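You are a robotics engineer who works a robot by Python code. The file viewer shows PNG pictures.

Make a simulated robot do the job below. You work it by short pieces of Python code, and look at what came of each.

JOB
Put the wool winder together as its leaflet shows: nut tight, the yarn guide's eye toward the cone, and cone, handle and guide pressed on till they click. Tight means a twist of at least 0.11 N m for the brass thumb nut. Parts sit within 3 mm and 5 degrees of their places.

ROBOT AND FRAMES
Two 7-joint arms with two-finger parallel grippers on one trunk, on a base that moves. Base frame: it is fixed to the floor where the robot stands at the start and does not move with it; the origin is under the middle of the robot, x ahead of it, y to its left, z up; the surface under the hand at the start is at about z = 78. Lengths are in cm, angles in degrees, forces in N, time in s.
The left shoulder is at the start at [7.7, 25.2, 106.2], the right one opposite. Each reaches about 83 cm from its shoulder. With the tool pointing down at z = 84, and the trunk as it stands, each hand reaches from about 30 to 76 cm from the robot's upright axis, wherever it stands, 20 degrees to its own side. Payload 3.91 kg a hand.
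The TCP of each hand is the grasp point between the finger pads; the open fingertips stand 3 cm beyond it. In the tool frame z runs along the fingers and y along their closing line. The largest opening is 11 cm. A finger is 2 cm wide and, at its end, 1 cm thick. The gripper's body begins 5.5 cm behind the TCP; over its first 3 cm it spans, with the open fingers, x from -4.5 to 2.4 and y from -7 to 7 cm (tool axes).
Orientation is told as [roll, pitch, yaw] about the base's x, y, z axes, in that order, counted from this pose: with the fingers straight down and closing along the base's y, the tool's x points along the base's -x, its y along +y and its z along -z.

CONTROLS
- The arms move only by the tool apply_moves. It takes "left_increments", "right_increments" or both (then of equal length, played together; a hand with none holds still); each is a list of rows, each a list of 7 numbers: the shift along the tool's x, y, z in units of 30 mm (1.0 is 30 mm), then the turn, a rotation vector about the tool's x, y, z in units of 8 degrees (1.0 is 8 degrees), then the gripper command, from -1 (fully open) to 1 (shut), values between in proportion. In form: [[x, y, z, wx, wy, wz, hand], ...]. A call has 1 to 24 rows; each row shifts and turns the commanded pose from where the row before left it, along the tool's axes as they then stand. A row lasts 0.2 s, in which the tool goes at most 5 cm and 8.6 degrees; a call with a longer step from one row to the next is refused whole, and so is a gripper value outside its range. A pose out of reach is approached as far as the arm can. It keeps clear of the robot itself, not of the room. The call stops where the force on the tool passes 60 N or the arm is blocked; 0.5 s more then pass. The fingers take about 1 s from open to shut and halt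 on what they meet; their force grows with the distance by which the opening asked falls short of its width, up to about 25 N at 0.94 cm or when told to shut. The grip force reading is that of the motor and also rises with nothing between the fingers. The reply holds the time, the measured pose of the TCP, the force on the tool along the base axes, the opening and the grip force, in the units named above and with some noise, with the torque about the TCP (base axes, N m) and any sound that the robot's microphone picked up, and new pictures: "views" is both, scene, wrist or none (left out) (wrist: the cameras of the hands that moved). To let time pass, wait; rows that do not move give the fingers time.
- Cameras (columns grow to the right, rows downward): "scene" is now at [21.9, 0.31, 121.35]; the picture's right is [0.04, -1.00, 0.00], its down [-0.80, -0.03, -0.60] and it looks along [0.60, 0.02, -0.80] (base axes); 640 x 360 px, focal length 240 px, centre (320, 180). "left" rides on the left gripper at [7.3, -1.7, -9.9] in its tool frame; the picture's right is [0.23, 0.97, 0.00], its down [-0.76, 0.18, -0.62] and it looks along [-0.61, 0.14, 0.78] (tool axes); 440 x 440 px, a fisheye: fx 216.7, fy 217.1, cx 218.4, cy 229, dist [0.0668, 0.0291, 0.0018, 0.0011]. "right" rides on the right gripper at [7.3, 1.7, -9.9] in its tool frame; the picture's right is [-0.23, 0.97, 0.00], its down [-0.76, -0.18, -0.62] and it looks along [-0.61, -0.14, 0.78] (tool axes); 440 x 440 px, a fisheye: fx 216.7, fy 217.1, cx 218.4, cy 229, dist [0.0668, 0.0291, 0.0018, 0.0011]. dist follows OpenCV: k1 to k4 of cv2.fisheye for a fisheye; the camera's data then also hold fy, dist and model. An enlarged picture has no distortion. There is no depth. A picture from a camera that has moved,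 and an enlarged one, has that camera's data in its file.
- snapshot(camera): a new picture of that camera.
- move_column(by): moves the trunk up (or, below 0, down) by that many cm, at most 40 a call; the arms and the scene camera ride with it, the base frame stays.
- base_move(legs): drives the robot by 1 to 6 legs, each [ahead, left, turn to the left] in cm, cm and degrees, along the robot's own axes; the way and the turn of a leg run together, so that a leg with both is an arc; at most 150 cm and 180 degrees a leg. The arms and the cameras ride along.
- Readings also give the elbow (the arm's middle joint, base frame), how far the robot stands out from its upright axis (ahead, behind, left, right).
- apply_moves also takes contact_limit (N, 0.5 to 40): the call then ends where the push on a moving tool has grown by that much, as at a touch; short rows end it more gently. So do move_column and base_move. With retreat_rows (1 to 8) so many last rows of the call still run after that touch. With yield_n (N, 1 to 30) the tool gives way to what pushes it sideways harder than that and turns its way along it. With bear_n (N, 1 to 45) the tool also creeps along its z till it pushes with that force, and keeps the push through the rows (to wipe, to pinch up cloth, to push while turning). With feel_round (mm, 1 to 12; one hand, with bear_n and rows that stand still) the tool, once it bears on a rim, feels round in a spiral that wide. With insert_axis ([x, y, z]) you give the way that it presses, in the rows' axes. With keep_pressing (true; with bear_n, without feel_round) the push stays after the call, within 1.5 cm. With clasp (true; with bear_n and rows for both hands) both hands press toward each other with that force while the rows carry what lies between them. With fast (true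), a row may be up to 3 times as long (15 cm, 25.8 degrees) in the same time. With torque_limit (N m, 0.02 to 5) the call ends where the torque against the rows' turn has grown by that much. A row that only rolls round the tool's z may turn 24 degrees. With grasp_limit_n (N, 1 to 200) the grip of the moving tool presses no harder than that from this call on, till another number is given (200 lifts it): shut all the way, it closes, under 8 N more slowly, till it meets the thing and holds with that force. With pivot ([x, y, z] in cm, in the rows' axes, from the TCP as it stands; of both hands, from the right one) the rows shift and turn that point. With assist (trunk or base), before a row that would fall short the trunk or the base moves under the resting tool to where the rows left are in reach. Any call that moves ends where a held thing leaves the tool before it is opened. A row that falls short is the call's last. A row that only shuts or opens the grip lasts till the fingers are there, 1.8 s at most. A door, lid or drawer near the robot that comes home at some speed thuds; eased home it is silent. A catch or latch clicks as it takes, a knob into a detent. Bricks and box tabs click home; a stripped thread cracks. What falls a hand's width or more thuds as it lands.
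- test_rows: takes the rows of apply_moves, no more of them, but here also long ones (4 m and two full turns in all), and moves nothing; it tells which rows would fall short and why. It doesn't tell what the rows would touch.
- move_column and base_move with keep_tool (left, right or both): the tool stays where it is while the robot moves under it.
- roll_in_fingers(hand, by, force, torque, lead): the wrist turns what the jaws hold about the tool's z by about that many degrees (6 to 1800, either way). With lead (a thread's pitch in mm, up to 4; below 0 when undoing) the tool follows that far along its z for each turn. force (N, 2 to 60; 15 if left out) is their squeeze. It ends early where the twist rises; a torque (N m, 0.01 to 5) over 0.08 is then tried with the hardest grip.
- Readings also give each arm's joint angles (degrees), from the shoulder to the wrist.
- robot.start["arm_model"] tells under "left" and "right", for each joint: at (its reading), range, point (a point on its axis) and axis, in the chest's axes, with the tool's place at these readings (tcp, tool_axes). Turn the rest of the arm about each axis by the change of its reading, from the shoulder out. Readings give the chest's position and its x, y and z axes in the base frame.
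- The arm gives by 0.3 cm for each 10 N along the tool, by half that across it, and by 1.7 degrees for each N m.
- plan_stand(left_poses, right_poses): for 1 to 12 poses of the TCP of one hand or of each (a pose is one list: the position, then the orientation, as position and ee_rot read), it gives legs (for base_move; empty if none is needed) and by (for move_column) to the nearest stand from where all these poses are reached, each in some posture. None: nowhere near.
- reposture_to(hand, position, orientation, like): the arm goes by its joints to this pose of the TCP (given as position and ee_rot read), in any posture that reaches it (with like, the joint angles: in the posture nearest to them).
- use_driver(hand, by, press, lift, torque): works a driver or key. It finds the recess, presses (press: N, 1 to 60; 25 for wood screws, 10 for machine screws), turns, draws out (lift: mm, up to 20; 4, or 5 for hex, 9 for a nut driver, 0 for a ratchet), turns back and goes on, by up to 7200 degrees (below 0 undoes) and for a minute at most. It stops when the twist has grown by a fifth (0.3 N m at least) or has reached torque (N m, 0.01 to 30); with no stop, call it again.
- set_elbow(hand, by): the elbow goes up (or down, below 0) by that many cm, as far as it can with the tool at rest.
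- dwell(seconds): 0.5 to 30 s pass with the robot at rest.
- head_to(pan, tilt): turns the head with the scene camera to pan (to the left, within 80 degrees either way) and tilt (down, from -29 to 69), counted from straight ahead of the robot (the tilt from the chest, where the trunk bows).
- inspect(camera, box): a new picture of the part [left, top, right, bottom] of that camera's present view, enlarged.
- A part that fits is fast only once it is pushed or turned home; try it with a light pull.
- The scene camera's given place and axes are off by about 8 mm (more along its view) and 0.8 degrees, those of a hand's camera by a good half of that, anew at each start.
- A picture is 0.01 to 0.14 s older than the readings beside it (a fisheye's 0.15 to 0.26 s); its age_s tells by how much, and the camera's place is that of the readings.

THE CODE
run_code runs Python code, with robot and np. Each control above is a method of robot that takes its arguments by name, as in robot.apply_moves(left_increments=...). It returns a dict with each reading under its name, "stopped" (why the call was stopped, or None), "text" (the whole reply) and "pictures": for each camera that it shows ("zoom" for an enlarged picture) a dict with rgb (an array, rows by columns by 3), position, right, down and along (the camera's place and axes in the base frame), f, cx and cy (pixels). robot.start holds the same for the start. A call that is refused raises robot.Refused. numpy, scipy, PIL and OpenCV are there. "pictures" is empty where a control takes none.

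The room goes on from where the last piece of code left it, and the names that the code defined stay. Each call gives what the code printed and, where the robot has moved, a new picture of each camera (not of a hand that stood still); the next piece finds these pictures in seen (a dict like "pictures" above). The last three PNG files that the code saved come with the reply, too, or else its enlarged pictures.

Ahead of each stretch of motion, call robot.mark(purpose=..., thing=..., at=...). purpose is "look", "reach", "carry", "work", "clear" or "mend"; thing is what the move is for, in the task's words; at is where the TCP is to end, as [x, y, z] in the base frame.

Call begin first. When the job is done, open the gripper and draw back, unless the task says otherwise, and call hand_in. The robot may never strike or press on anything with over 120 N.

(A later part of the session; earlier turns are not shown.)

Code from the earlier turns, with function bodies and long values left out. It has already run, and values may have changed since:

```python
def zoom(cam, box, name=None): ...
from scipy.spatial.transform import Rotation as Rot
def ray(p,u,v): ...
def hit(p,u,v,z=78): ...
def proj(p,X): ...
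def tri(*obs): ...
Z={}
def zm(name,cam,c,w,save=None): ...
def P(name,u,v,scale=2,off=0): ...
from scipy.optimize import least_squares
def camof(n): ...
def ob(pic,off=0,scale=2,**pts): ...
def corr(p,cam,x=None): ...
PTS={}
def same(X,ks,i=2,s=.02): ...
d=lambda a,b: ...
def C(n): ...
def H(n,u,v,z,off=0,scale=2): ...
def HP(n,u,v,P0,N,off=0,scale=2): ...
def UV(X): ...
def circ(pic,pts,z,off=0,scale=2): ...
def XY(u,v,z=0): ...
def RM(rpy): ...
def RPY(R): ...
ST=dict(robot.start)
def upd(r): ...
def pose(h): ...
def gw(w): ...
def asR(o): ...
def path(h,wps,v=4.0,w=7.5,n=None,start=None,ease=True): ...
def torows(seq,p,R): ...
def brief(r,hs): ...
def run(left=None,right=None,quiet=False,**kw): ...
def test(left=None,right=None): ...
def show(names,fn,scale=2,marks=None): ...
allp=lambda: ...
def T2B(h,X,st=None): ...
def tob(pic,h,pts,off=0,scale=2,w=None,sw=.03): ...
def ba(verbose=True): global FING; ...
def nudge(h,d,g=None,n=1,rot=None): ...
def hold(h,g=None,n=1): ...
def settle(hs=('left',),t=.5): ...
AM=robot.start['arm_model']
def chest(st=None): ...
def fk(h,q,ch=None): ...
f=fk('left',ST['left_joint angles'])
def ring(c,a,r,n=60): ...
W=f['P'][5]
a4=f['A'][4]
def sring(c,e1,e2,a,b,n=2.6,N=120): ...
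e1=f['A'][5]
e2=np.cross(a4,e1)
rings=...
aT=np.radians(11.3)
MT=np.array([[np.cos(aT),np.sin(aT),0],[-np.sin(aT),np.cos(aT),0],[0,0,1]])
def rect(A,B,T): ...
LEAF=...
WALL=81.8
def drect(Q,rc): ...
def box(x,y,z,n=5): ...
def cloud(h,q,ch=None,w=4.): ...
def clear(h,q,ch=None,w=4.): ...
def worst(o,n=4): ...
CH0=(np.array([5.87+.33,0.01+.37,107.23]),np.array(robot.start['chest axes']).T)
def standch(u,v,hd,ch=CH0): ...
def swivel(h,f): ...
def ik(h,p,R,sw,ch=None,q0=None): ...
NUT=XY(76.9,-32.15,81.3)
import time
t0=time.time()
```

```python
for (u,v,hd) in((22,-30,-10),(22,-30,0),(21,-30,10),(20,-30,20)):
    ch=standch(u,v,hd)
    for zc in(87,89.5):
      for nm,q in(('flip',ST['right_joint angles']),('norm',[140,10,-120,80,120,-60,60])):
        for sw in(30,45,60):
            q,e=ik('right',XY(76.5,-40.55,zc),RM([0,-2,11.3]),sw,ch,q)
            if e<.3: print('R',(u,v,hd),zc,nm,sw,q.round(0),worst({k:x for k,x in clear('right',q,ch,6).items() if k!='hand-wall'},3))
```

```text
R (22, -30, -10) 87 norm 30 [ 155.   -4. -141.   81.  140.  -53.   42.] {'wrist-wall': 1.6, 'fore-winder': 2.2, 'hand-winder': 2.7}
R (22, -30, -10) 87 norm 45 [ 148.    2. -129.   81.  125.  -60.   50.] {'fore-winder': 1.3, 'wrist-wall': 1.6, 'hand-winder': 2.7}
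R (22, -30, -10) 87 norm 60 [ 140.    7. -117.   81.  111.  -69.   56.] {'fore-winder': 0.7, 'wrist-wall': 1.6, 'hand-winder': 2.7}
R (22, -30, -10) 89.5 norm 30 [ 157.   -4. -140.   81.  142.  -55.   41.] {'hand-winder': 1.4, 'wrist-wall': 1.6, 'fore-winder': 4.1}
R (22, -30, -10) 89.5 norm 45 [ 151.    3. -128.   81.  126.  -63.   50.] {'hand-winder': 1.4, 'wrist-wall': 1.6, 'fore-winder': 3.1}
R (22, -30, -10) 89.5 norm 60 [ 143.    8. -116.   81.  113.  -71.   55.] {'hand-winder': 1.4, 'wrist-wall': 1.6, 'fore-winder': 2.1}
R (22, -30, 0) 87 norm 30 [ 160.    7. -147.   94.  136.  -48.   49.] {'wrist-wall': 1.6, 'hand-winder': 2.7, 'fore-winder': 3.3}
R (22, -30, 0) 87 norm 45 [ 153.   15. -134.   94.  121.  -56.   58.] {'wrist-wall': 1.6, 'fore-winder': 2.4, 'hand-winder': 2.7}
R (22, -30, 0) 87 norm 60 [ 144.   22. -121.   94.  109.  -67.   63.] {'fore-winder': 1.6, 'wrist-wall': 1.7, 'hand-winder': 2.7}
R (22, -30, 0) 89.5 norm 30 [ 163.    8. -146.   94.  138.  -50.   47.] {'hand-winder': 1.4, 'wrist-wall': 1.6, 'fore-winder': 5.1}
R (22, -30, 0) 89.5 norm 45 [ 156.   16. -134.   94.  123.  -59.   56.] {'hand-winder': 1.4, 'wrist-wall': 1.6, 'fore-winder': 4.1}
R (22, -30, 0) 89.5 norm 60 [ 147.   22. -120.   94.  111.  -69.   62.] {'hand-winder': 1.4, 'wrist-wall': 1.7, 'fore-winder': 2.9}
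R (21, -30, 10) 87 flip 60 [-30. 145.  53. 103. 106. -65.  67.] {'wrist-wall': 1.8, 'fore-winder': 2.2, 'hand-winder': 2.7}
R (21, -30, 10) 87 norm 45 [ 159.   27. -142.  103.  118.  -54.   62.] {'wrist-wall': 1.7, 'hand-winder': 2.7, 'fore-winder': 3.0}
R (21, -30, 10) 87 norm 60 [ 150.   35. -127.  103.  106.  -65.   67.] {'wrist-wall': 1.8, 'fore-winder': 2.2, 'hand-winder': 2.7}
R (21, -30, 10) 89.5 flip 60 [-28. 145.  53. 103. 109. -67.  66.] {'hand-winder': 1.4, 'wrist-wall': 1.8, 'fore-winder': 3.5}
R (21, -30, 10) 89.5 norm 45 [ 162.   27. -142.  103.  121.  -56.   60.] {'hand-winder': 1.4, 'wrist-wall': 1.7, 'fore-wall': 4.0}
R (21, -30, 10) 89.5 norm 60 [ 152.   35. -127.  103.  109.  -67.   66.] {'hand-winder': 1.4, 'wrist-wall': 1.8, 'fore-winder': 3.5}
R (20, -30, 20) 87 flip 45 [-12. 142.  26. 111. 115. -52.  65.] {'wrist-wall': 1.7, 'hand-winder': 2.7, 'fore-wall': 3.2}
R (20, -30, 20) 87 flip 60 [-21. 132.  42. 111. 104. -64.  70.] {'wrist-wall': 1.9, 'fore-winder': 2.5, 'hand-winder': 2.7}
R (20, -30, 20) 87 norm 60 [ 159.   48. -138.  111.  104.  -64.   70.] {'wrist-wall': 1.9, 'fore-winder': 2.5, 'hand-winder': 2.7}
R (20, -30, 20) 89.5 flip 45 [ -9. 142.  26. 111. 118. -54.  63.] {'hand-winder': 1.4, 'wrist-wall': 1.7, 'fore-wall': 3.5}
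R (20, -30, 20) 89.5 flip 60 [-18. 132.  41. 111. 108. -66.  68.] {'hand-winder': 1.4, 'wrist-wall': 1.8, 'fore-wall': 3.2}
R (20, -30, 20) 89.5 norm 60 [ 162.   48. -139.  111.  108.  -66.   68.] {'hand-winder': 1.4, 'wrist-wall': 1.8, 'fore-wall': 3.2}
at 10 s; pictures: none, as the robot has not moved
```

```python
qR=ST['right_joint angles']
def sidewall(h,q,ch,w=11):
    parts,f=cloud(h,q,ch,w);Q=np.vstack(list(parts.values()))@MT.T
    d=np.hypot(np.maximum(14-Q[:,0],0),np.maximum(Q[:,1]+83,0)).min()
    return round(float(d),1),round(float(min(drect(Q,rc).min() for rc in LEAF.values())),1)
for (u,v,hd) in((22,-20,-15),(22,-20,-10),(21,-20,-20),(20,-20,-25),(22,-17,-20),(21,-23,-20),(19,-23,-25),(23,-22,-12)):
    ch=standch(u,v,hd);q=[150,10,-135,90,120,-50,70]
    print((u,v,hd),'right arm',sidewall('right',qR,ch))
    for sw in(30,38,46,54):
        q,e=ik('left',NUT,RM([0,-3.5,11.3]),sw,ch,q)
        q2,e2=ik('left',XY(76.5,-40.55,87),RM([0,-3.5,11.3]),sw,ch,q)
        o=clear('left',q,ch);o2=clear('left',q2,ch)
        print('  ',sw,round(e,1),q[1:4].round(0),[round(float(o[k]),1) for k in('fore-winder','fore-brick','fore-wall','elbow-brick','wrist-wall','hand-wall')],'| cone',round(e2,1),[round(float(o2[k]),1) for k in('fore-winder','fore-brick','fore-wall','elbow-brick','hand-winder')])
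```

```text
(22, -20, -15) right arm (3.3, 3.0)
   30 0.0 [  -6. -144.   80.] [2.7, 4.1, 2.6, 9.3, 2.0, 0.7] | cone 0.0 [2.0, 10.8, 4.0, 10.8, 2.5]
   38 0.0 [  -2. -137.   80.] [3.3, 2.8, 2.2, 7.5, 2.0, 0.7] | cone 0.0 [2.1, 9.3, 3.6, 9.4, 2.5]
   46 0.0 [   2. -131.   80.] [3.8, 1.8, 1.9, 5.6, 2.0, 0.7] | cone 0.0 [2.2, 7.6, 3.2, 7.8, 2.5]
   54 0.0 [   5. -125.   80.] [4.2, 0.5, 1.6, 3.7, 2.0, 0.7] | cone 0.0 [2.2, 5.8, 2.9, 6.1, 2.5]
(22, -20, -10) right arm (4.2, 0.6)
   30 0.0 [ -12. -142.   72.] [2.2, 3.8, 3.3, 9.2, 1.9, 0.7] | cone 0.0 [1.1, 10.5, 4.8, 10.9, 2.5]
   38 0.0 [  -8. -136.   72.] [2.7, 2.6, 2.9, 7.6, 2.0, 0.7] | cone 0.0 [1.2, 9.1, 4.4, 9.6, 2.5]
   46 0.0 [  -5. -130.   72.] [3.2, 1.5, 2.6, 5.9, 2.0, 0.7] | cone 0.0 [1.3, 7.6, 4.1, 8.3, 2.5]
   54 0.0 [  -3. -123.   72.] [3.6, 0.5, 2.3, 4.1, 2.0, 0.7] | cone 0.0 [1.4, 6.1, 3.8, 6.8, 2.5]
(21, -20, -20) right arm (2.9, 6.5)
   30 0.0 [   0. -146.   85.] [3.0, 4.4, 2.3, 9.5, 2.0, 0.7] | cone 0.0 [2.5, 11.3, 3.6, 11.1, 2.5]
   38 0.0 [   5. -140.   85.] [3.6, 3.2, 1.9, 7.7, 2.0, 0.7] | cone 0.0 [2.6, 9.7, 3.2, 9.5, 2.5]
   46 0.0 [   8. -133.   85.] [4.1, 2.0, 1.5, 5.7, 2.0, 0.7] | cone 0.0 [2.7, 7.9, 2.7, 7.9, 2.5]
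   54 0.0 [  12. -126.   85.] [4.6, 0.8, 1.2, 3.7, 2.0, 0.7] | cone 0.0 [2.7, 6.0, 2.4, 6.1, 2.5]
(20, -20, -25) right arm (2.9, 10.3)
   30 0.2 [   8. -147.   89.] [3.4, 4.4, 1.9, 9.2, 2.0, 0.8] | cone 0.0 [3.0, 11.9, 3.3, 11.5, 2.5]
   38 0.0 [  11. -143.   89.] [3.9, 3.5, 1.6, 7.9, 2.0, 0.7] | cone 0.0 [3.1, 10.2, 2.8, 9.8, 2.5]
   46 0.0 [  15. -136.   89.] [4.4, 2.2, 1.2, 5.9, 2.0, 0.7] | cone 0.0 [3.1, 8.4, 2.3, 8.0, 2.5]
   54 0.0 [  19. -129.   89.] [4.8, 1.1, 0.9, 3.8, 2.0, 0.7] | cone 0.0 [3.2, 6.4, 2.0, 6.2, 2.5]
(22, -17, -20) right arm (5.9, 5.7)
   30 0.0 [  -3. -145.   81.] [3.1, 4.0, 2.3, 8.7, 2.0, 0.7] | cone 0.0 [2.2, 10.3, 3.6, 10.0, 2.5]
   38 0.0 [   1. -138.   81.] [3.8, 2.8, 1.8, 7.0, 2.0, 0.7] | cone 0.0 [2.3, 8.8, 3.2, 8.6, 2.5]
   46 0.0 [   4. -132.   81.] [4.2, 1.8, 1.4, 5.1, 2.0, 0.7] | cone 0.0 [2.5, 7.1, 2.8, 7.1, 2.5]
   54 0.0 [   7. -125.   81.] [4.7, 0.5, 1.1, 3.1, 2.0, 0.7] | cone 0.0 [2.6, 5.4, 2.4, 5.6, 2.5]
(21, -23, -20) right arm (0.0, 6.5)
   30 0.1 [   5. -147.   90.] [3.2, 4.8, 2.1, 10.0, 2.0, 0.7] | cone 0.0 [3.0, 12.4, 3.4, 12.0, 2.5]
   38 0.0 [   9. -141.   90.] [3.7, 3.7, 1.8, 8.3, 2.0, 0.7] | cone 0.0 [3.0, 10.6, 2.9, 10.3, 2.5]
   46 0.0 [  13. -135.   90.] [4.2, 2.3, 1.4, 6.3, 2.0, 0.7] | cone 0.0 [3.1, 8.7, 2.5, 8.4, 2.5]
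   54 0.0 [  16. -128.   90.] [4.6, 1.2, 1.1, 4.1, 2.0, 0.7] | cone 0.0 [3.1, 6.7, 2.1, 6.6, 2.5]
(19, -23, -25) right arm (0.0, 11.1)
   30 0.5 [  13. -147.   92.] [3.4, 4.4, 2.0, 9.3, 2.0, 0.8] | cone 0.0 [3.2, 12.7, 3.3, 12.5, 2.5]
   38 0.0 [  15. -145.   92.] [3.6, 3.9, 1.8, 8.6, 2.0, 0.7] | cone 0.0 [3.2, 11.0, 2.9, 10.7, 2.5]
   46 0.0 [  19. -138.   92.] [4.2, 2.5, 1.4, 6.6, 2.0, 0.7] | cone 0.0 [3.2, 9.1, 2.4, 8.8, 2.5]
   54 0.0 [  23. -130.   92.] [4.6, 1.3, 1.1, 4.3, 2.0, 0.7] | cone 0.0 [3.2, 7.0, 2.0, 6.9, 2.5]
(23, -22, -12) right arm (1.8, 0.7)
   30 0.0 [  -7. -143.   82.] [2.8, 4.3, 2.6, 9.6, 2.0, 0.7] | cone 0.0 [2.1, 11.3, 3.9, 11.2, 2.5]
   38 0.0 [  -3. -137.   82.] [3.3, 3.1, 2.2, 7.7, 2.0, 0.7] | cone 0.0 [2.2, 9.6, 3.5, 9.7, 2.5]
   46 0.0 [   1. -131.   82.] [3.8, 1.9, 1.9, 5.9, 2.0, 0.7] | cone 0.0 [2.3, 7.9, 3.1, 8.1, 2.5]
   54 0.0 [   4. -124.   82.] [4.2, 0.7, 1.5, 3.9, 2.0, 0.7] | cone 0.0 [2.4, 6.1, 2.7, 6.3, 2.5]
at 10 s; pictures: none, as the robot has not moved
```

```python
def standof(r):
    x,y,th=ST['robot x, y, heading'];
    for a,l,t in r['legs']:
        x+=a*np.cos(np.radians(th))-l*np.sin(np.radians(th));y+=a*np.sin(np.radians(th))+l*np.cos(np.radians(th));th+=t
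    return UV([x,y,0])[:2],round(th-11.3,1),r['by']
for u in(70,77,84,92,100,115):
    try:
        r=robot.plan_stand(left_poses=[[*XY(u,-22,108),0,0,11.3]])
        print(u,r['text'].replace('\n',' '),standof(r) if r.get('legs') is not None else None)
    except Exception as e: print(u,e)
```

```text
70 legs: [[22.5, -15.0, 0.0]] by: 0.0 (array([ 18.76, -19.38]), -11.2, 0.0)
77 legs: [[30.0, -22.5, 0.0]] by: 0.0 (array([ 24.66, -28.2 ]), -11.2, 0.0)
84 legs: [[37.5, -22.5, 0.0]] by: 10.0 (array([ 32.02, -29.65]), -11.2, 10.0)
92 legs: [[37.5, -22.5, 0.0]] by: 10.0 (array([ 32.02, -29.65]), -11.2, 10.0)
100 legs: [[30.0, -22.5, 0.0], [0.0, 0.0, -30.0]] by: 10.0 (array([ 24.66, -28.2 ]), -41.2, 10.0)
115 legs: [[120.0, 22.5, 0.0], [0.0, 0.0, 60.0]] by: 10.0 (array([121.69,  -1.53]), 48.8, 10.0)
at 10 s; pictures: scene
```

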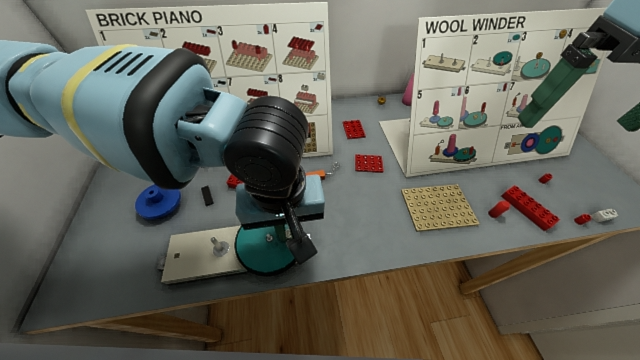

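```python
SA=(20,-20,-25);chA=standch(*SA)
def evalpath(h,wps,sw,ch,q=None,w=4.,verbose=True):
    q=[150,10,-135,90,120,-50,70] if q is None else q;Q=[]
    for (u,v,z,pit,yw) in wps:
        R=Rot.from_euler('z',11.3+yw,degrees=True).as_matrix()@RM([0,pit,0])
        q,e=ik(h,XY(u,v,z),R,sw,ch,q);Q.append(q)
        if verbose: print((u,v,z),round(e,1),q.round(0),worst(clear(h,q,ch,w),4))
    return Q
WP=[(72,-22,111,0,0),(74,-22.5,103,0,0),(75.3,-23,97,0,0),(75.8,-24,93,0,0),(76,-27,89.5,-1,0),(76.3,-30.5,86.5,-2,0),(76.6,-32.15,84,-3,0),(76.8,-32.15,81.3,-3,0)]
for sw in(38,48):
    print(sw);Q=evalpath('left',WP,sw,chA)
```

```text
38
(72, -22, 111) 2.8 [ 170.   35. -115.   95.  128.  -94.   78.] {'hand-wall': 5.0, 'fore-wall': 5.4, 'hand-brick': 5.5, 'wrist-wall': 5.5}
(74, -22.5, 103) 1.8 [ 170.   33. -129.  100.  128.  -79.   74.] {'hand-wall': 3.0, 'wrist-wall': 3.4, 'fore-wall': 3.9, 'hand-brick': 4.7}
(75.3, -23, 97) 0.8 [ 170.   28. -140.  101.  130.  -66.   70.] {'hand-wall': 1.8, 'wrist-wall': 2.2, 'hand-winder': 2.6, 'fore-wall': 3.0}
(75.8, -24, 93) 0.0 [ 169.   23. -147.  102.  133.  -57.   68.] {'hand-winder': 1.4, 'hand-wall': 1.5, 'wrist-wall': 1.9, 'fore-wall': 2.7}
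(76, -27, 89.5) 0.0 [ 162.   19. -144.   99.  129.  -54.   73.] {'hand-winder': 1.1, 'hand-wall': 1.4, 'wrist-wall': 2.1, 'fore-wall': 2.3}
(76.3, -30.5, 86.5) 0.0 [ 156.   14. -142.   93.  127.  -52.   76.] {'hand-wall': 1.2, 'fore-wall': 2.1, 'wrist-wall': 2.2, 'hand-winder': 2.8}
(76.6, -32.15, 84) 0.0 [ 152.   12. -142.   90.  125.  -51.   78.] {'hand-wall': 1.0, 'fore-wall': 1.9, 'wrist-wall': 2.2, 'hand-winder': 4.2}
(76.8, -32.15, 81.3) 0.0 [ 149.   11. -143.   89.  123.  -49.   79.] {'hand-wall': 0.8, 'fore-wall': 1.6, 'wrist-wall': 2.0, 'fore-brick': 3.5}
48
(72, -22, 111) 1.8 [ 170.   35. -115.   96.  128.  -94.   78.] {'hand-wall': 5.1, 'hand-brick': 5.4, 'fore-wall': 5.5, 'wrist-wall': 5.7}
(74, -22.5, 103) 0.9 [ 170.   34. -128.  101.  127.  -79.   75.] {'hand-wall': 3.2, 'wrist-wall': 3.7, 'fore-wall': 4.0, 'hand-brick': 4.6}
(75.3, -23, 97) 0.0 [ 169.   30. -138.  102.  128.  -67.   72.] {'hand-wall': 2.0, 'wrist-wall': 2.5, 'hand-winder': 2.9, 'fore-wall': 3.1}
(75.8, -24, 93) 0.0 [ 164.   28. -138.  102.  124.  -63.   74.] {'hand-winder': 1.4, 'hand-wall': 1.5, 'wrist-wall': 2.0, 'fore-wall': 2.1}
(76, -27, 89.5) 0.0 [ 157.   24. -136.   99.  120.  -60.   78.] {'hand-winder': 1.1, 'hand-wall': 1.4, 'fore-wall': 1.8, 'wrist-wall': 2.3}
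(76.3, -30.5, 86.5) 0.0 [ 151.   19. -134.   93.  118.  -59.   81.] {'hand-wall': 1.2, 'fore-wall': 1.5, 'wrist-wall': 2.3, 'hand-winder': 2.8}
(76.6, -32.15, 84) 0.0 [ 147.   17. -133.   90.  115.  -57.   82.] {'hand-wall': 1.0, 'fore-wall': 1.4, 'wrist-wall': 2.2, 'fore-brick': 3.3}
(76.8, -32.15, 81.3) 0.0 [ 144.   16. -134.   89.  113.  -55.   83.] {'hand-wall': 0.8, 'fore-wall': 1.1, 'fore-brick': 1.9, 'wrist-wall': 2.0}
at 10 s; pictures: none, as the robot has not moved
```

```python
robot.mark(purpose='clear',thing='crank wheel',at=[38.5,5.6,101])
rows=hold('left',gw(2.0))+nudge('left',[0,0,1.2],gw(2.2))+nudge('left',[0,0,3.0],gw(2.6))
r=run(left=rows)
r=upd(robot.move_column(by=12)); print(r['text'])
```

```text
t=10.9 stopped=None
 left p[38.4, 5.77, 88.97] o[-0.3, 0.1, 11.5] F[-0.1, -0.7, 0.2] T[-0.01, -0.02, -0.01] w2.62 gf0.0
   q[132.0, 24.7, -96.5, 121.7, 96.2, -83.1, 107.6] el[38.74, 36.52, 111.19]
 left joints allow a turn about the tool's z of: [280.0, -60.0]
clock: 12.9
left_position: [38.45, 5.46, 101.11]
left_ee_rot: [-0.3, 0.1, 11.5]
left_wrist_force: [0.2, 0.7, -0.8]
left_ft_torque: [0.01, 0.04, 0.01]
left_width: 2.62
left_grip_force: 0.1
left_joint angles: [103.3, 23.9, -79.1, 116.6, 86.7, -99.8, 103.3]
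left_elbow: [36.44, 36.04, 114.87]
right_position: [44.99, -29.88, 117.23]
right_ee_rot: [0.0, 0.0, 0.0]
right_wrist_force: [-0.1, 0.2, 0.4]
right_ft_torque: [0.01, 0.01, 0.0]
right_width: 10.99
right_grip_force: 0.1
right_joint angles: [-6.5, 137.8, 35.7, 104.4, 129.7, -78.8, 36.6]
right_elbow: [19.28, -46.12, 140.34]
trunk travel left (down, up): [-44.5, 6.9]
robot x, y, heading: [-0.32, -0.37, 0.1]
stands out: [50.2, 28.0, 42.3, 54.4]
chest position: [3.17, 0.02, 119.36]
chest axes: [[0.931, 0.0, -0.3651], [0.0, 1.0, 0.0001], [0.3651, -0.0001, 0.931]]
head pan, tilt: [2.2, 53.1]
at 13 s; pictures: scene, right, left
```

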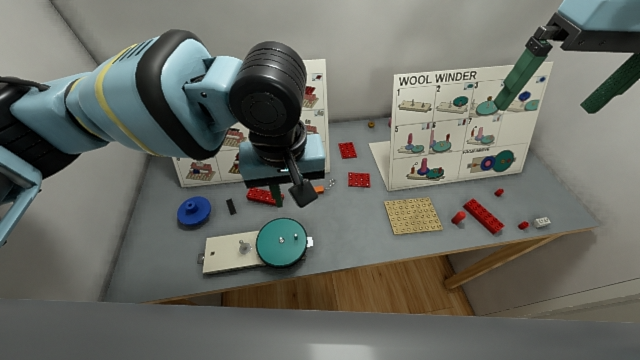

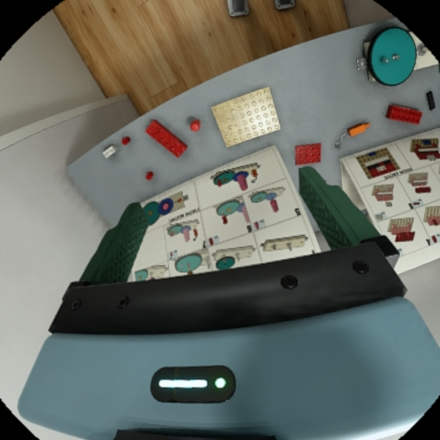

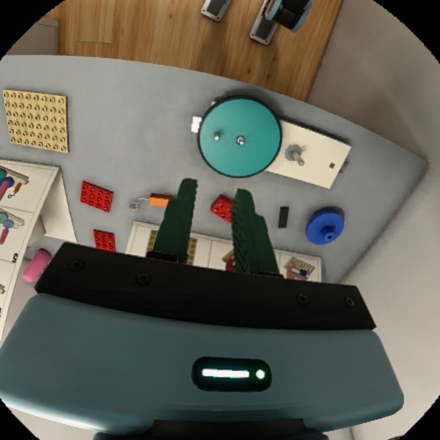

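```python
show([zm('s7_4','scene',(515,105),84)],'a.png')
robot.mark(purpose='look',thing='space above the leaflets',at=ST['left_position'])
r=upd(robot.head_to(pan=2,tilt=36)); print({k:v for k,v in r['pictures']['scene'].items() if k!='rgb'})
CH1=(np.array([3.17+.32,0.02+.37,119.36]),chest()[1])
for SA in((22,-20,-25),(25,-20,-20),(24,-22,-25)):
  chA=standch(*SA,ch=CH1); print(SA,'right',sidewall('right',ST['right_joint angles'],chA))
  for sw in(25,40):
    print(sw);Q=evalpath('left',[WP[i] for i in(0,3,4,7)]+[(76.4,-40.5,87,-3,0)],sw,chA)
```

```text
{'position': array([ 18.39,   0.35, 137.38]), 'right': array([ 0.04, -1.  ,  0.  ]), 'down': array([-0.59, -0.02, -0.81]), 'along': array([ 0.81,  0.03, -0.59]), 'f': 239.8, 'cx': 320.0, 'cy': 180.0, 'age_s': 0.022}
(22, -20, -25) right (5.1, 14.8)
25
(72, -22, 111) 1.1 [ 168.   22. -147.  107.  139.  -60.   69.] {'hand-wall': 5.4, 'hand-brick': 5.5, 'wrist-wall': 5.8, 'fore-wall': 6.8}
(75.8, -24, 93) 1.3 [ 141.   20. -147.   99.  121.  -46.   77.] {'hand-winder': 1.2, 'fore-wall': 1.4, 'hand-wall': 1.5, 'wrist-wall': 2.1}
(76, -27, 89.5) 1.2 [ 136.   14. -147.   93.  120.  -43.   79.] {'hand-winder': 1.1, 'fore-wall': 1.3, 'hand-wall': 1.4, 'wrist-wall': 2.3}
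(76.8, -32.15, 81.3) 1.1 [ 122.    5. -147.   77.  119.  -41.   80.] {'hand-wall': 0.8, 'fore-wall': 1.3, 'wrist-wall': 2.0, 'fore-winder': 4.0}
(76.4, -40.5, 87) 0.6 [ 125.   -7. -147.   64.  135.  -49.   72.] {'hand-wall': 1.2, 'wrist-wall': 2.4, 'hand-winder': 2.5, 'fore-wall': 2.8}
40
(72, -22, 111) 0.0 [ 166.   25. -144.  107.  135.  -62.   71.] {'hand-wall': 5.3, 'hand-brick': 5.4, 'wrist-wall': 5.7, 'fore-wall': 6.4}
(75.8, -24, 93) 0.0 [ 141.   21. -146.   99.  119.  -47.   77.] {'fore-wall': 1.3, 'hand-winder': 1.4, 'hand-wall': 1.5, 'wrist-wall': 2.1}
(76, -27, 89.5) 0.0 [ 134.   16. -144.   94.  117.  -45.   80.] {'hand-winder': 1.1, 'fore-wall': 1.2, 'hand-wall': 1.4, 'wrist-wall': 2.4}
(76.8, -32.15, 81.3) 0.0 [ 121.    7. -143.   77.  114.  -43.   81.] {'hand-wall': 0.8, 'fore-wall': 1.2, 'wrist-wall': 2.0, 'fore-winder': 4.2}
(76.4, -40.5, 87) 0.0 [ 122.   -3. -140.   64.  125.  -53.   76.] {'hand-wall': 1.2, 'fore-wall': 2.4, 'wrist-wall': 2.4, 'hand-winder': 2.5}
(25, -20, -20) right (5.2, 11.0)
25
(72, -22, 111) 0.3 [ 170.   13. -147.  108.  147.  -56.   64.] {'hand-wall': 5.3, 'hand-brick': 5.4, 'wrist-wall': 5.6, 'fore-wall': 7.0}
(75.8, -24, 93) 0.9 [ 143.   11. -147.  100.  125.  -43.   76.] {'hand-winder': 1.3, 'fore-wall': 1.3, 'hand-wall': 1.5, 'wrist-wall': 2.2}
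(76, -27, 89.5) 0.8 [ 137.    6. -147.   94.  124.  -41.   79.] {'hand-winder': 1.1, 'fore-wall': 1.3, 'hand-wall': 1.4, 'wrist-wall': 2.4}
(76.8, -32.15, 81.3) 0.9 [ 123.   -3. -147.   77.  121.  -40.   81.] {'hand-wall': 0.8, 'fore-wall': 1.2, 'wrist-wall': 2.0, 'fore-winder': 4.1}
(76.4, -40.5, 87) 0.4 [ 126.  -14. -147.   63.  137.  -49.   72.] {'hand-wall': 1.2, 'wrist-wall': 2.4, 'hand-winder': 2.5, 'fore-wall': 2.8}
40
(72, -22, 111) 0.0 [ 164.   21. -137.  108.  135.  -62.   74.] {'hand-wall': 5.3, 'hand-brick': 5.4, 'wrist-wall': 5.8, 'fore-wall': 6.0}
(75.8, -24, 93) 0.0 [ 140.   15. -142.  100.  119.  -46.   80.] {'fore-wall': 1.0, 'hand-winder': 1.4, 'hand-wall': 1.5, 'wrist-wall': 2.2}
(76, -27, 89.5) 0.0 [ 134.   10. -141.   94.  116.  -45.   83.] {'fore-wall': 0.9, 'hand-winder': 1.1, 'hand-wall': 1.4, 'wrist-wall': 2.4}
(76.8, -32.15, 81.3) 0.0 [ 121.    0. -142.   77.  114.  -43.   83.] {'hand-wall': 0.8, 'fore-wall': 1.0, 'wrist-wall': 2.0, 'fore-winder': 4.4}
(76.4, -40.5, 87) 0.0 [ 122.  -10. -138.   63.  125.  -53.   77.] {'hand-wall': 1.2, 'fore-wall': 2.2, 'wrist-wall': 2.4, 'hand-winder': 2.5}
(24, -22, -25) right (3.1, 13.4)
25
(72, -22, 111) 1.4 [ 170.   25. -147.  112.  137.  -60.   71.] {'hand-wall': 5.0, 'wrist-wall': 5.3, 'hand-brick': 5.4, 'fore-wall': 5.9}
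(75.8, -24, 93) 1.5 [ 143.   23. -147.  106.  115.  -45.   82.] {'fore-wall': 0.8, 'hand-winder': 1.2, 'hand-wall': 1.5, 'wrist-wall': 2.3}
(76, -27, 89.5) 1.3 [ 138.   17. -147.  100.  114.  -42.   84.] {'fore-wall': 0.7, 'hand-winder': 1.1, 'hand-wall': 1.4, 'wrist-wall': 2.4}
(76.8, -32.15, 81.3) 1.2 [ 124.    7. -147.   85.  112.  -38.   87.] {'fore-wall': 0.6, 'hand-wall': 0.8, 'wrist-wall': 2.0, 'elbow-wall': 3.4}
(76.4, -40.5, 87) 0.6 [ 129.   -4. -147.   74.  131.  -45.   78.] {'hand-wall': 1.2, 'fore-wall': 2.0, 'wrist-wall': 2.4, 'hand-winder': 2.5}
40
(72, -22, 111) 0.0 [ 170.   27. -145.  113.  135.  -61.   73.] {'hand-wall': 5.3, 'hand-brick': 5.4, 'wrist-wall': 5.8, 'fore-wall': 6.1}
(75.8, -24, 93) 0.0 [ 143.   24. -147.  106.  115.  -45.   82.] {'fore-wall': 0.8, 'hand-winder': 1.4, 'hand-wall': 1.5, 'wrist-wall': 2.3}
(76, -27, 89.5) 0.0 [ 137.   19. -145.  101.  112.  -43.   85.] {'fore-wall': 0.6, 'hand-winder': 1.1, 'hand-wall': 1.4, 'wrist-wall': 2.4}
(76.8, -32.15, 81.3) 0.0 [ 123.    9. -144.   86.  108.  -40.   88.] {'fore-wall': 0.5, 'hand-wall': 0.8, 'wrist-wall': 2.0, 'elbow-wall': 3.1}
(76.4, -40.5, 87) 0.0 [ 125.   -0. -140.   74.  121.  -49.   82.] {'hand-wall': 1.2, 'fore-wall': 1.6, 'wrist-wall': 2.4, 'hand-winder': 2.5}
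at 14 s; pictures: scene, a.png
```

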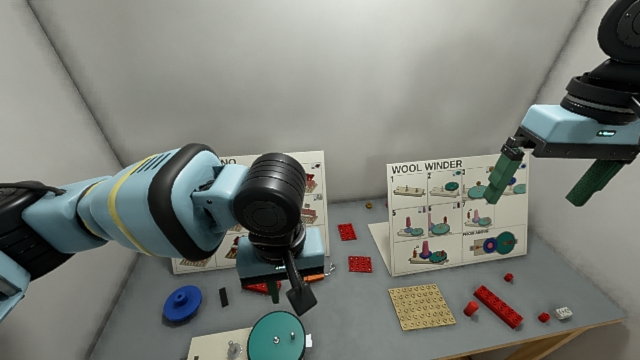

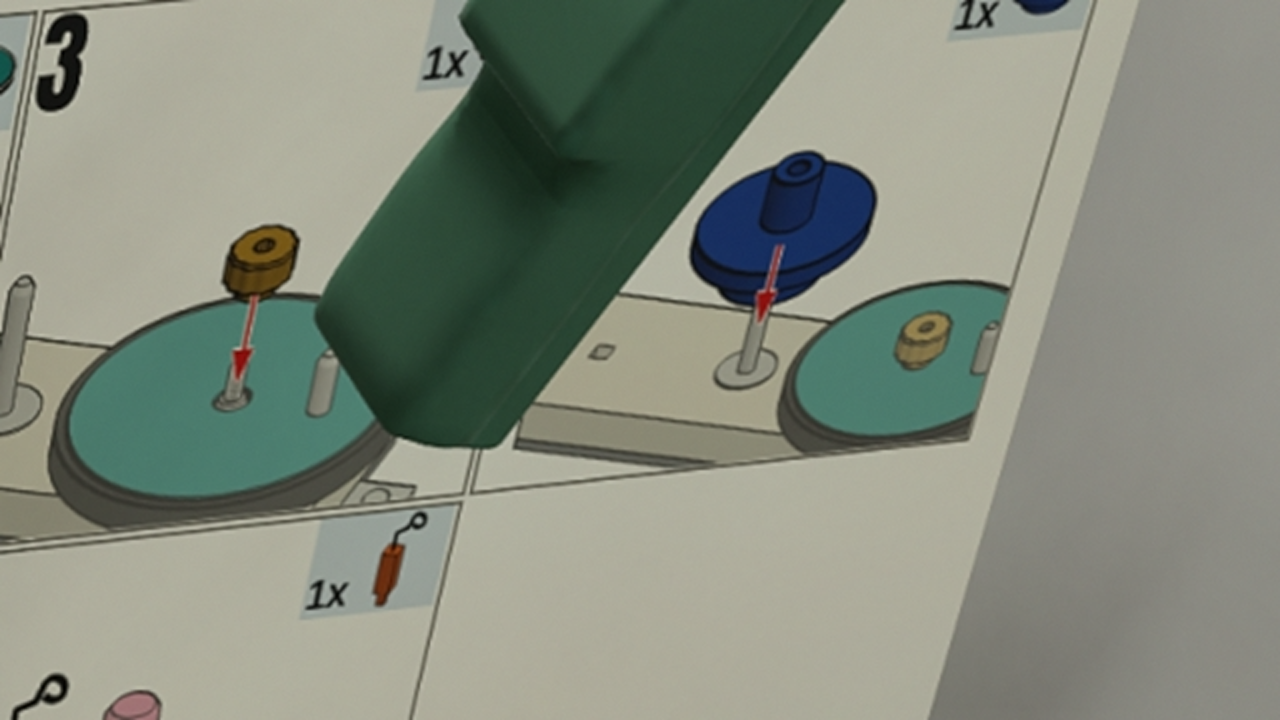

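```python
for SA in((22,-21,-15),(24,-21,-12),(22,-21,-20),(24,-21,-15),(25,-21,-8)):
    chA=standch(*SA,ch=CH1); print(SA,'right',sidewall('right',ST['right_joint angles'],chA));q=[130,10,-135,90,120,-50,70]
    for sw in(28,36,44,52,60):
        q,e=ik('left',NUT,RM([0,-3,11.3]),sw,chA,q)
        q2,e2=ik('left',XY(76.4,-40.55,87),RM([0,-3,11.3]),sw,chA,q)
        o=clear('left',q,chA);o2=clear('left',q2,chA)
        print('  ',sw,round(e,1),q[1:4].round(0),[round(float(o[k]),1) for k in('fore-winder','fore-brick','fore-wall','elbow-brick')],'| cone',round(e2,1),q2[1:4].round(0),[round(float(o2[k]),1) for k in('fore-winder','fore-brick','fore-wall','elbow-brick')])
```

```text
(22, -21, -15) right (4.6, 10.9)
   28 0.6 [  -8. -147.   64.] [2.5, 5.0, 2.6, 10.9] | cone 0.3 [ -19. -147.   47.] [2.4, 13.0, 4.3, 13.8]
   36 0.0 [  -7. -145.   64.] [2.7, 4.7, 2.5, 10.5] | cone 0.0 [ -18. -143.   47.] [2.3, 12.5, 4.1, 13.1]
   44 0.0 [  -3. -138.   64.] [3.1, 3.8, 2.3, 9.1] | cone 0.0 [ -15. -136.   47.] [2.2, 11.3, 3.8, 12.0]
   52 0.0 [  -1. -132.   64.] [3.3, 2.6, 2.2, 7.8] | cone 0.0 [ -13. -129.   47.] [2.1, 10.0, 3.7, 10.7]
   60 0.0 [   2. -125.   64.] [3.6, 1.6, 2.1, 6.3] | cone 0.0 [ -11. -122.   47.] [2.0, 8.7, 3.5, 9.4]
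(24, -21, -12) right (5.0, 10.0)
   28 0.5 [ -12. -147.   65.] [2.7, 5.1, 2.5, 10.9] | cone 0.2 [ -23. -147.   48.] [2.5, 12.9, 4.1, 13.7]
   36 0.0 [ -10. -145.   65.] [2.9, 4.7, 2.3, 10.3] | cone 0.0 [ -21. -142.   48.] [2.4, 12.4, 3.9, 12.9]
   44 0.0 [  -7. -138.   65.] [3.2, 3.7, 2.1, 8.9] | cone 0.0 [ -19. -135.   48.] [2.3, 11.1, 3.7, 11.7]
   52 0.0 [  -4. -132.   65.] [3.6, 2.5, 2.0, 7.6] | cone 0.0 [ -17. -129.   48.] [2.3, 9.8, 3.5, 10.5]
   60 0.0 [  -2. -125.   65.] [3.8, 1.6, 1.9, 6.0] | cone 0.0 [ -15. -122.   48.] [2.1, 8.5, 3.3, 9.1]
(22, -21, -20) right (4.2, 12.5)
   28 0.7 [  -1. -147.   72.] [3.4, 5.4, 1.8, 10.9] | cone 0.3 [ -12. -147.   58.] [3.5, 13.5, 3.4, 14.1]
   36 0.0 [  -0. -146.   72.] [3.5, 5.1, 1.8, 10.6] | cone 0.0 [ -10. -142.   58.] [3.4, 12.9, 3.2, 13.3]
   44 0.0 [   4. -139.   72.] [3.8, 4.1, 1.6, 9.1] | cone 0.0 [  -7. -136.   58.] [3.3, 11.7, 2.9, 11.9]
   52 0.0 [   7. -132.   72.] [4.1, 2.9, 1.4, 7.5] | cone 0.0 [  -5. -129.   58.] [3.1, 10.1, 2.7, 10.5]
   60 0.0 [  10. -125.   72.] [4.4, 1.8, 1.3, 5.9] | cone 0.0 [  -3. -122.   58.] [3.0, 8.5, 2.5, 8.9]
(24, -21, -15) right (4.6, 10.3)
   28 0.5 [  -8. -147.   70.] [3.2, 5.3, 2.0, 10.9] | cone 0.1 [ -19. -147.   54.] [3.2, 13.3, 3.6, 13.9]
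   36 0.0 [  -7. -145.   70.] [3.4, 4.9, 1.9, 10.4] | cone 0.0 [ -17. -142.   54.] [3.1, 12.6, 3.4, 12.9]
   44 0.0 [  -3. -138.   70.] [3.7, 3.9, 1.7, 9.0] | cone 0.0 [ -14. -135.   54.] [3.0, 11.3, 3.1, 11.6]
   52 0.0 [  -0. -132.   70.] [4.1, 2.7, 1.5, 7.3] | cone 0.0 [ -12. -129.   54.] [2.9, 9.9, 2.9, 10.3]
   60 0.0 [   3. -125.   70.] [4.3, 1.7, 1.4, 5.8] | cone 0.0 [ -10. -122.   54.] [2.8, 8.4, 2.7, 8.8]
(25, -21, -8) right (5.8, 10.0)
   28 0.5 [ -17. -147.   61.] [2.4, 4.9, 2.8, 10.8] | cone 1.5 [ -23. -139.   50.] [2.4, 11.2, 4.1, 12.6]
   36 0.0 [ -15. -144.   61.] [2.6, 4.5, 2.7, 10.2] | cone 0.9 [ -23. -136.   47.] [2.2, 11.1, 4.1, 12.0]
   44 0.0 [ -12. -138.   61.] [2.9, 3.6, 2.4, 9.0] | cone 0.4 [ -23. -133.   45.] [1.9, 10.6, 4.0, 11.4]
   52 0.0 [ -10. -132.   61.] [3.2, 2.5, 2.3, 7.6] | cone 0.0 [ -23. -129.   42.] [1.8, 9.8, 4.0, 10.6]
   60 0.0 [  -7. -125.   61.] [3.5, 1.6, 2.2, 6.3] | cone 0.0 [ -21. -123.   42.] [1.7, 8.7, 3.8, 9.5]
at 14 s; pictures: none, as the robot has not moved
```

```python
SA=(22.5,-21,-19);chA=standch(*SA,ch=CH1)
qE,e=ik('left',XY(72,-22,111),RM([0,0,11.3]),38,chA,[160,20,-140,100,135,-60,70]);print(qE,e)
fE=fk('left',qE);print(fE['tcp'],RPY(fE['R']),fE['P'][3])
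q0=np.array(ST['left_joint angles'])
for t in np.linspace(0,1,6):
    q=q0+(qE-q0)*t;print(fk('left',q)['tcp'],worst(clear('left',q),2))
def leg_to(u,v,hd):
    x,y,th=ST['robot x, y, heading'];T=XY(u,v)[:2]-[x,y];dth=hd+11.3-th
    a=np.radians(th+dth/2);d=np.array([T@[np.cos(a),np.sin(a)],T@[-np.sin(a),np.cos(a)]])
    h=np.radians(dth)/2; d*= (h/np.sin(h) if abs(h)>1e-6 else 1)
    return [float(d[0]),float(d[1]),float(dth)]
print(leg_to(*SA))
robot.mark(purpose='reach',thing='brass thumb nut',at=[float(x) for x in NUT])
r=upd(robot.reposture_to(hand='left',position=[float(x) for x in fE['tcp']],orientation=[float(x) for x in RPY(fE['R'])],like=[float(x) for x in qE]));brief(r,['left'])
print(swivel('left',fk('left',ST['left_joint angles'])))
```

```text
[ 163.35   19.51 -140.43  103.12  137.66  -62.1    67.38] 5.162159140594818e-11
[ 46.65  14.7  110.98] [-0. -0. 19.] [ 26.41  34.43 142.39]
[ 38.38   5.46 101.  ] {'elbow-side': 4.9, 'upper-side': 5.5}
[ 38.04   5.81 101.32] {'upper-side': 6.1, 'elbow-side': 6.1}
[ 38.71   7.17 102.1 ] {'elbow-side': 5.6, 'upper-side': 6.3}
[ 40.44   9.15 103.74] {'elbow-side': 5.0, 'upper-side': 6.2}
[ 43.18  11.62 106.57] {'elbow-side': 4.2, 'upper-side': 5.8}
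[ 46.65  14.7  110.98] {'elbow-side': 3.4, 'upper-side': 5.1}
[27.519727971116748, -14.033350989485811, -7.799999999999999]
t=16.4 stopped=None
 left p[46.61, 14.75, 110.95] o[-0.1, 0.1, 18.9] F[0.1, -0.7, 0.3] T[-0.02, 0.02, 0.0] w2.62 gf0.1
   q[144.6, 32.5, -112.9, 103.3, 116.2, -80.7, 81.9] el[30.48, 41.02, 133.75]
66.57160312493802
at 16 s; pictures: scene, left
```

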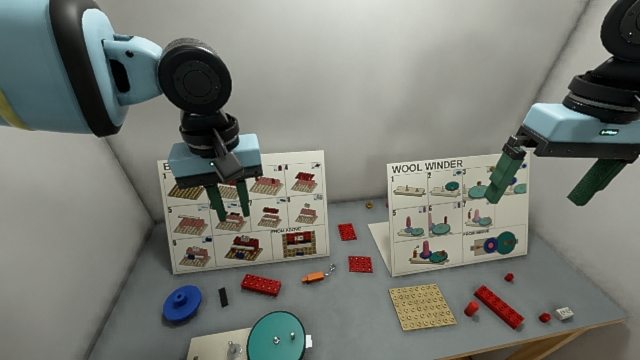

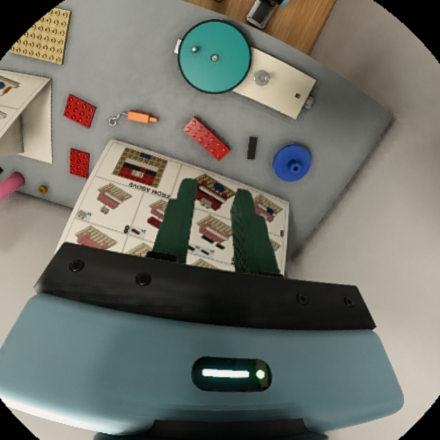

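```python
print(worst(clear('left',ST['left_joint angles']),3), ST['stands out'])
r=upd(robot.base_move(legs=[leg_to(*SA)]));print(r['text'])
x,y,th=ST['robot x, y, heading'];print(UV([x,y,0]),th-11.3, UV(ST['left_position']))
```

```text
{'elbow-side': -1.5, 'upper-side': -0.3, 'fore-side': 8.1} [51.7, 28.0, 48.1, 54.4]
clock: 18.9
left_position: [74.62, -7.41, 110.87]
left_ee_rot: [-0.2, 0.1, 11.4]
left_wrist_force: [-0.2, -0.3, 0.6]
left_ft_torque: [0.01, 0.02, -0.01]
left_width: 2.62
left_grip_force: 0.1
left_joint angles: [144.6, 32.5, -112.8, 103.3, 116.1, -80.8, 81.9]
left_elbow: [61.73, 20.7, 133.44]
right_position: [67.03, -51.37, 117.22]
right_ee_rot: [0.0, 0.0, -7.4]
right_wrist_force: [-0.3, -0.8, 0.0]
right_ft_torque: [-0.01, 0.01, 0.01]
right_width: 10.99
right_grip_force: 0.0
right_joint angles: [-6.0, 137.7, 35.8, 104.4, 129.7, -79.0, 36.6]
right_elbow: [39.08, -64.27, 140.29]
trunk travel left (down, up): [-44.3, 7.1]
robot x, y, heading: [26.48, -15.74, -7.4]
stands out: [51.7, 28.0, 48.1, 54.5]
chest position: [29.51, -16.38, 119.16]
chest axes: [[0.9216, -0.1209, -0.3688], [0.1302, 0.9915, 0.0003], [0.3657, -0.0483, 0.9295]]
head pan, tilt: [2.1, 36.0]
[ 22.88 -20.62   0.  ] -18.700000000000003 [ 71.72 -21.89 110.87]
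at 19 s; pictures: scene, right, left
```

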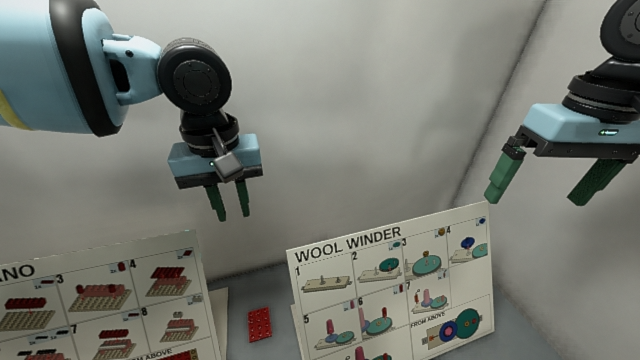

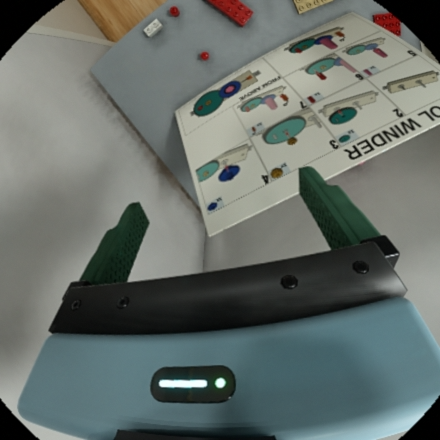

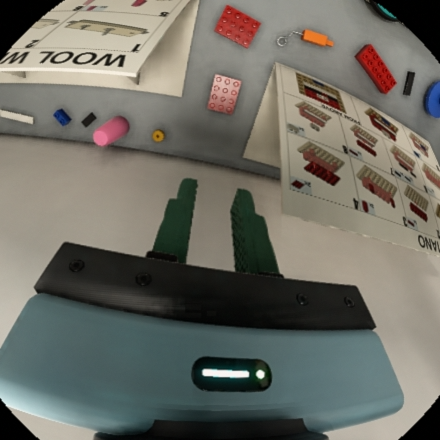

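```python
settle()
zm('l8_n','left',(135,125),100); zm('l8_g','left',(275,55),110); zm('l8_l','left',(130,70),140);zm('l8_w','left',(270,150),140)
mk=[PTS[k] for k in('rp1','rp2','rp3','bend','blr','blc','lfl')]
show(['l8_n','l8_g'],'a.png',2,marks=mk)
show(['l8_l','l8_w'],'b.png',2,marks=mk)
show([zm('s8','scene',(260,285),220)],'c.png',2,marks=mk)
```

```text
t=19.4 stopped=None
 left p[74.6, -7.4, 110.9] o[-0.2, 0.1, 11.4] F[-0.5, -0.2, 0.7] T[-0.04, -0.01, 0.01] w2.62 gf0.1
   q[144.6, 32.5, -112.8, 103.3, 116.1, -80.8, 81.9] el[61.77, 20.19, 133.77]
at 19 s; pictures: scene, a.png, b.png, c.png
```

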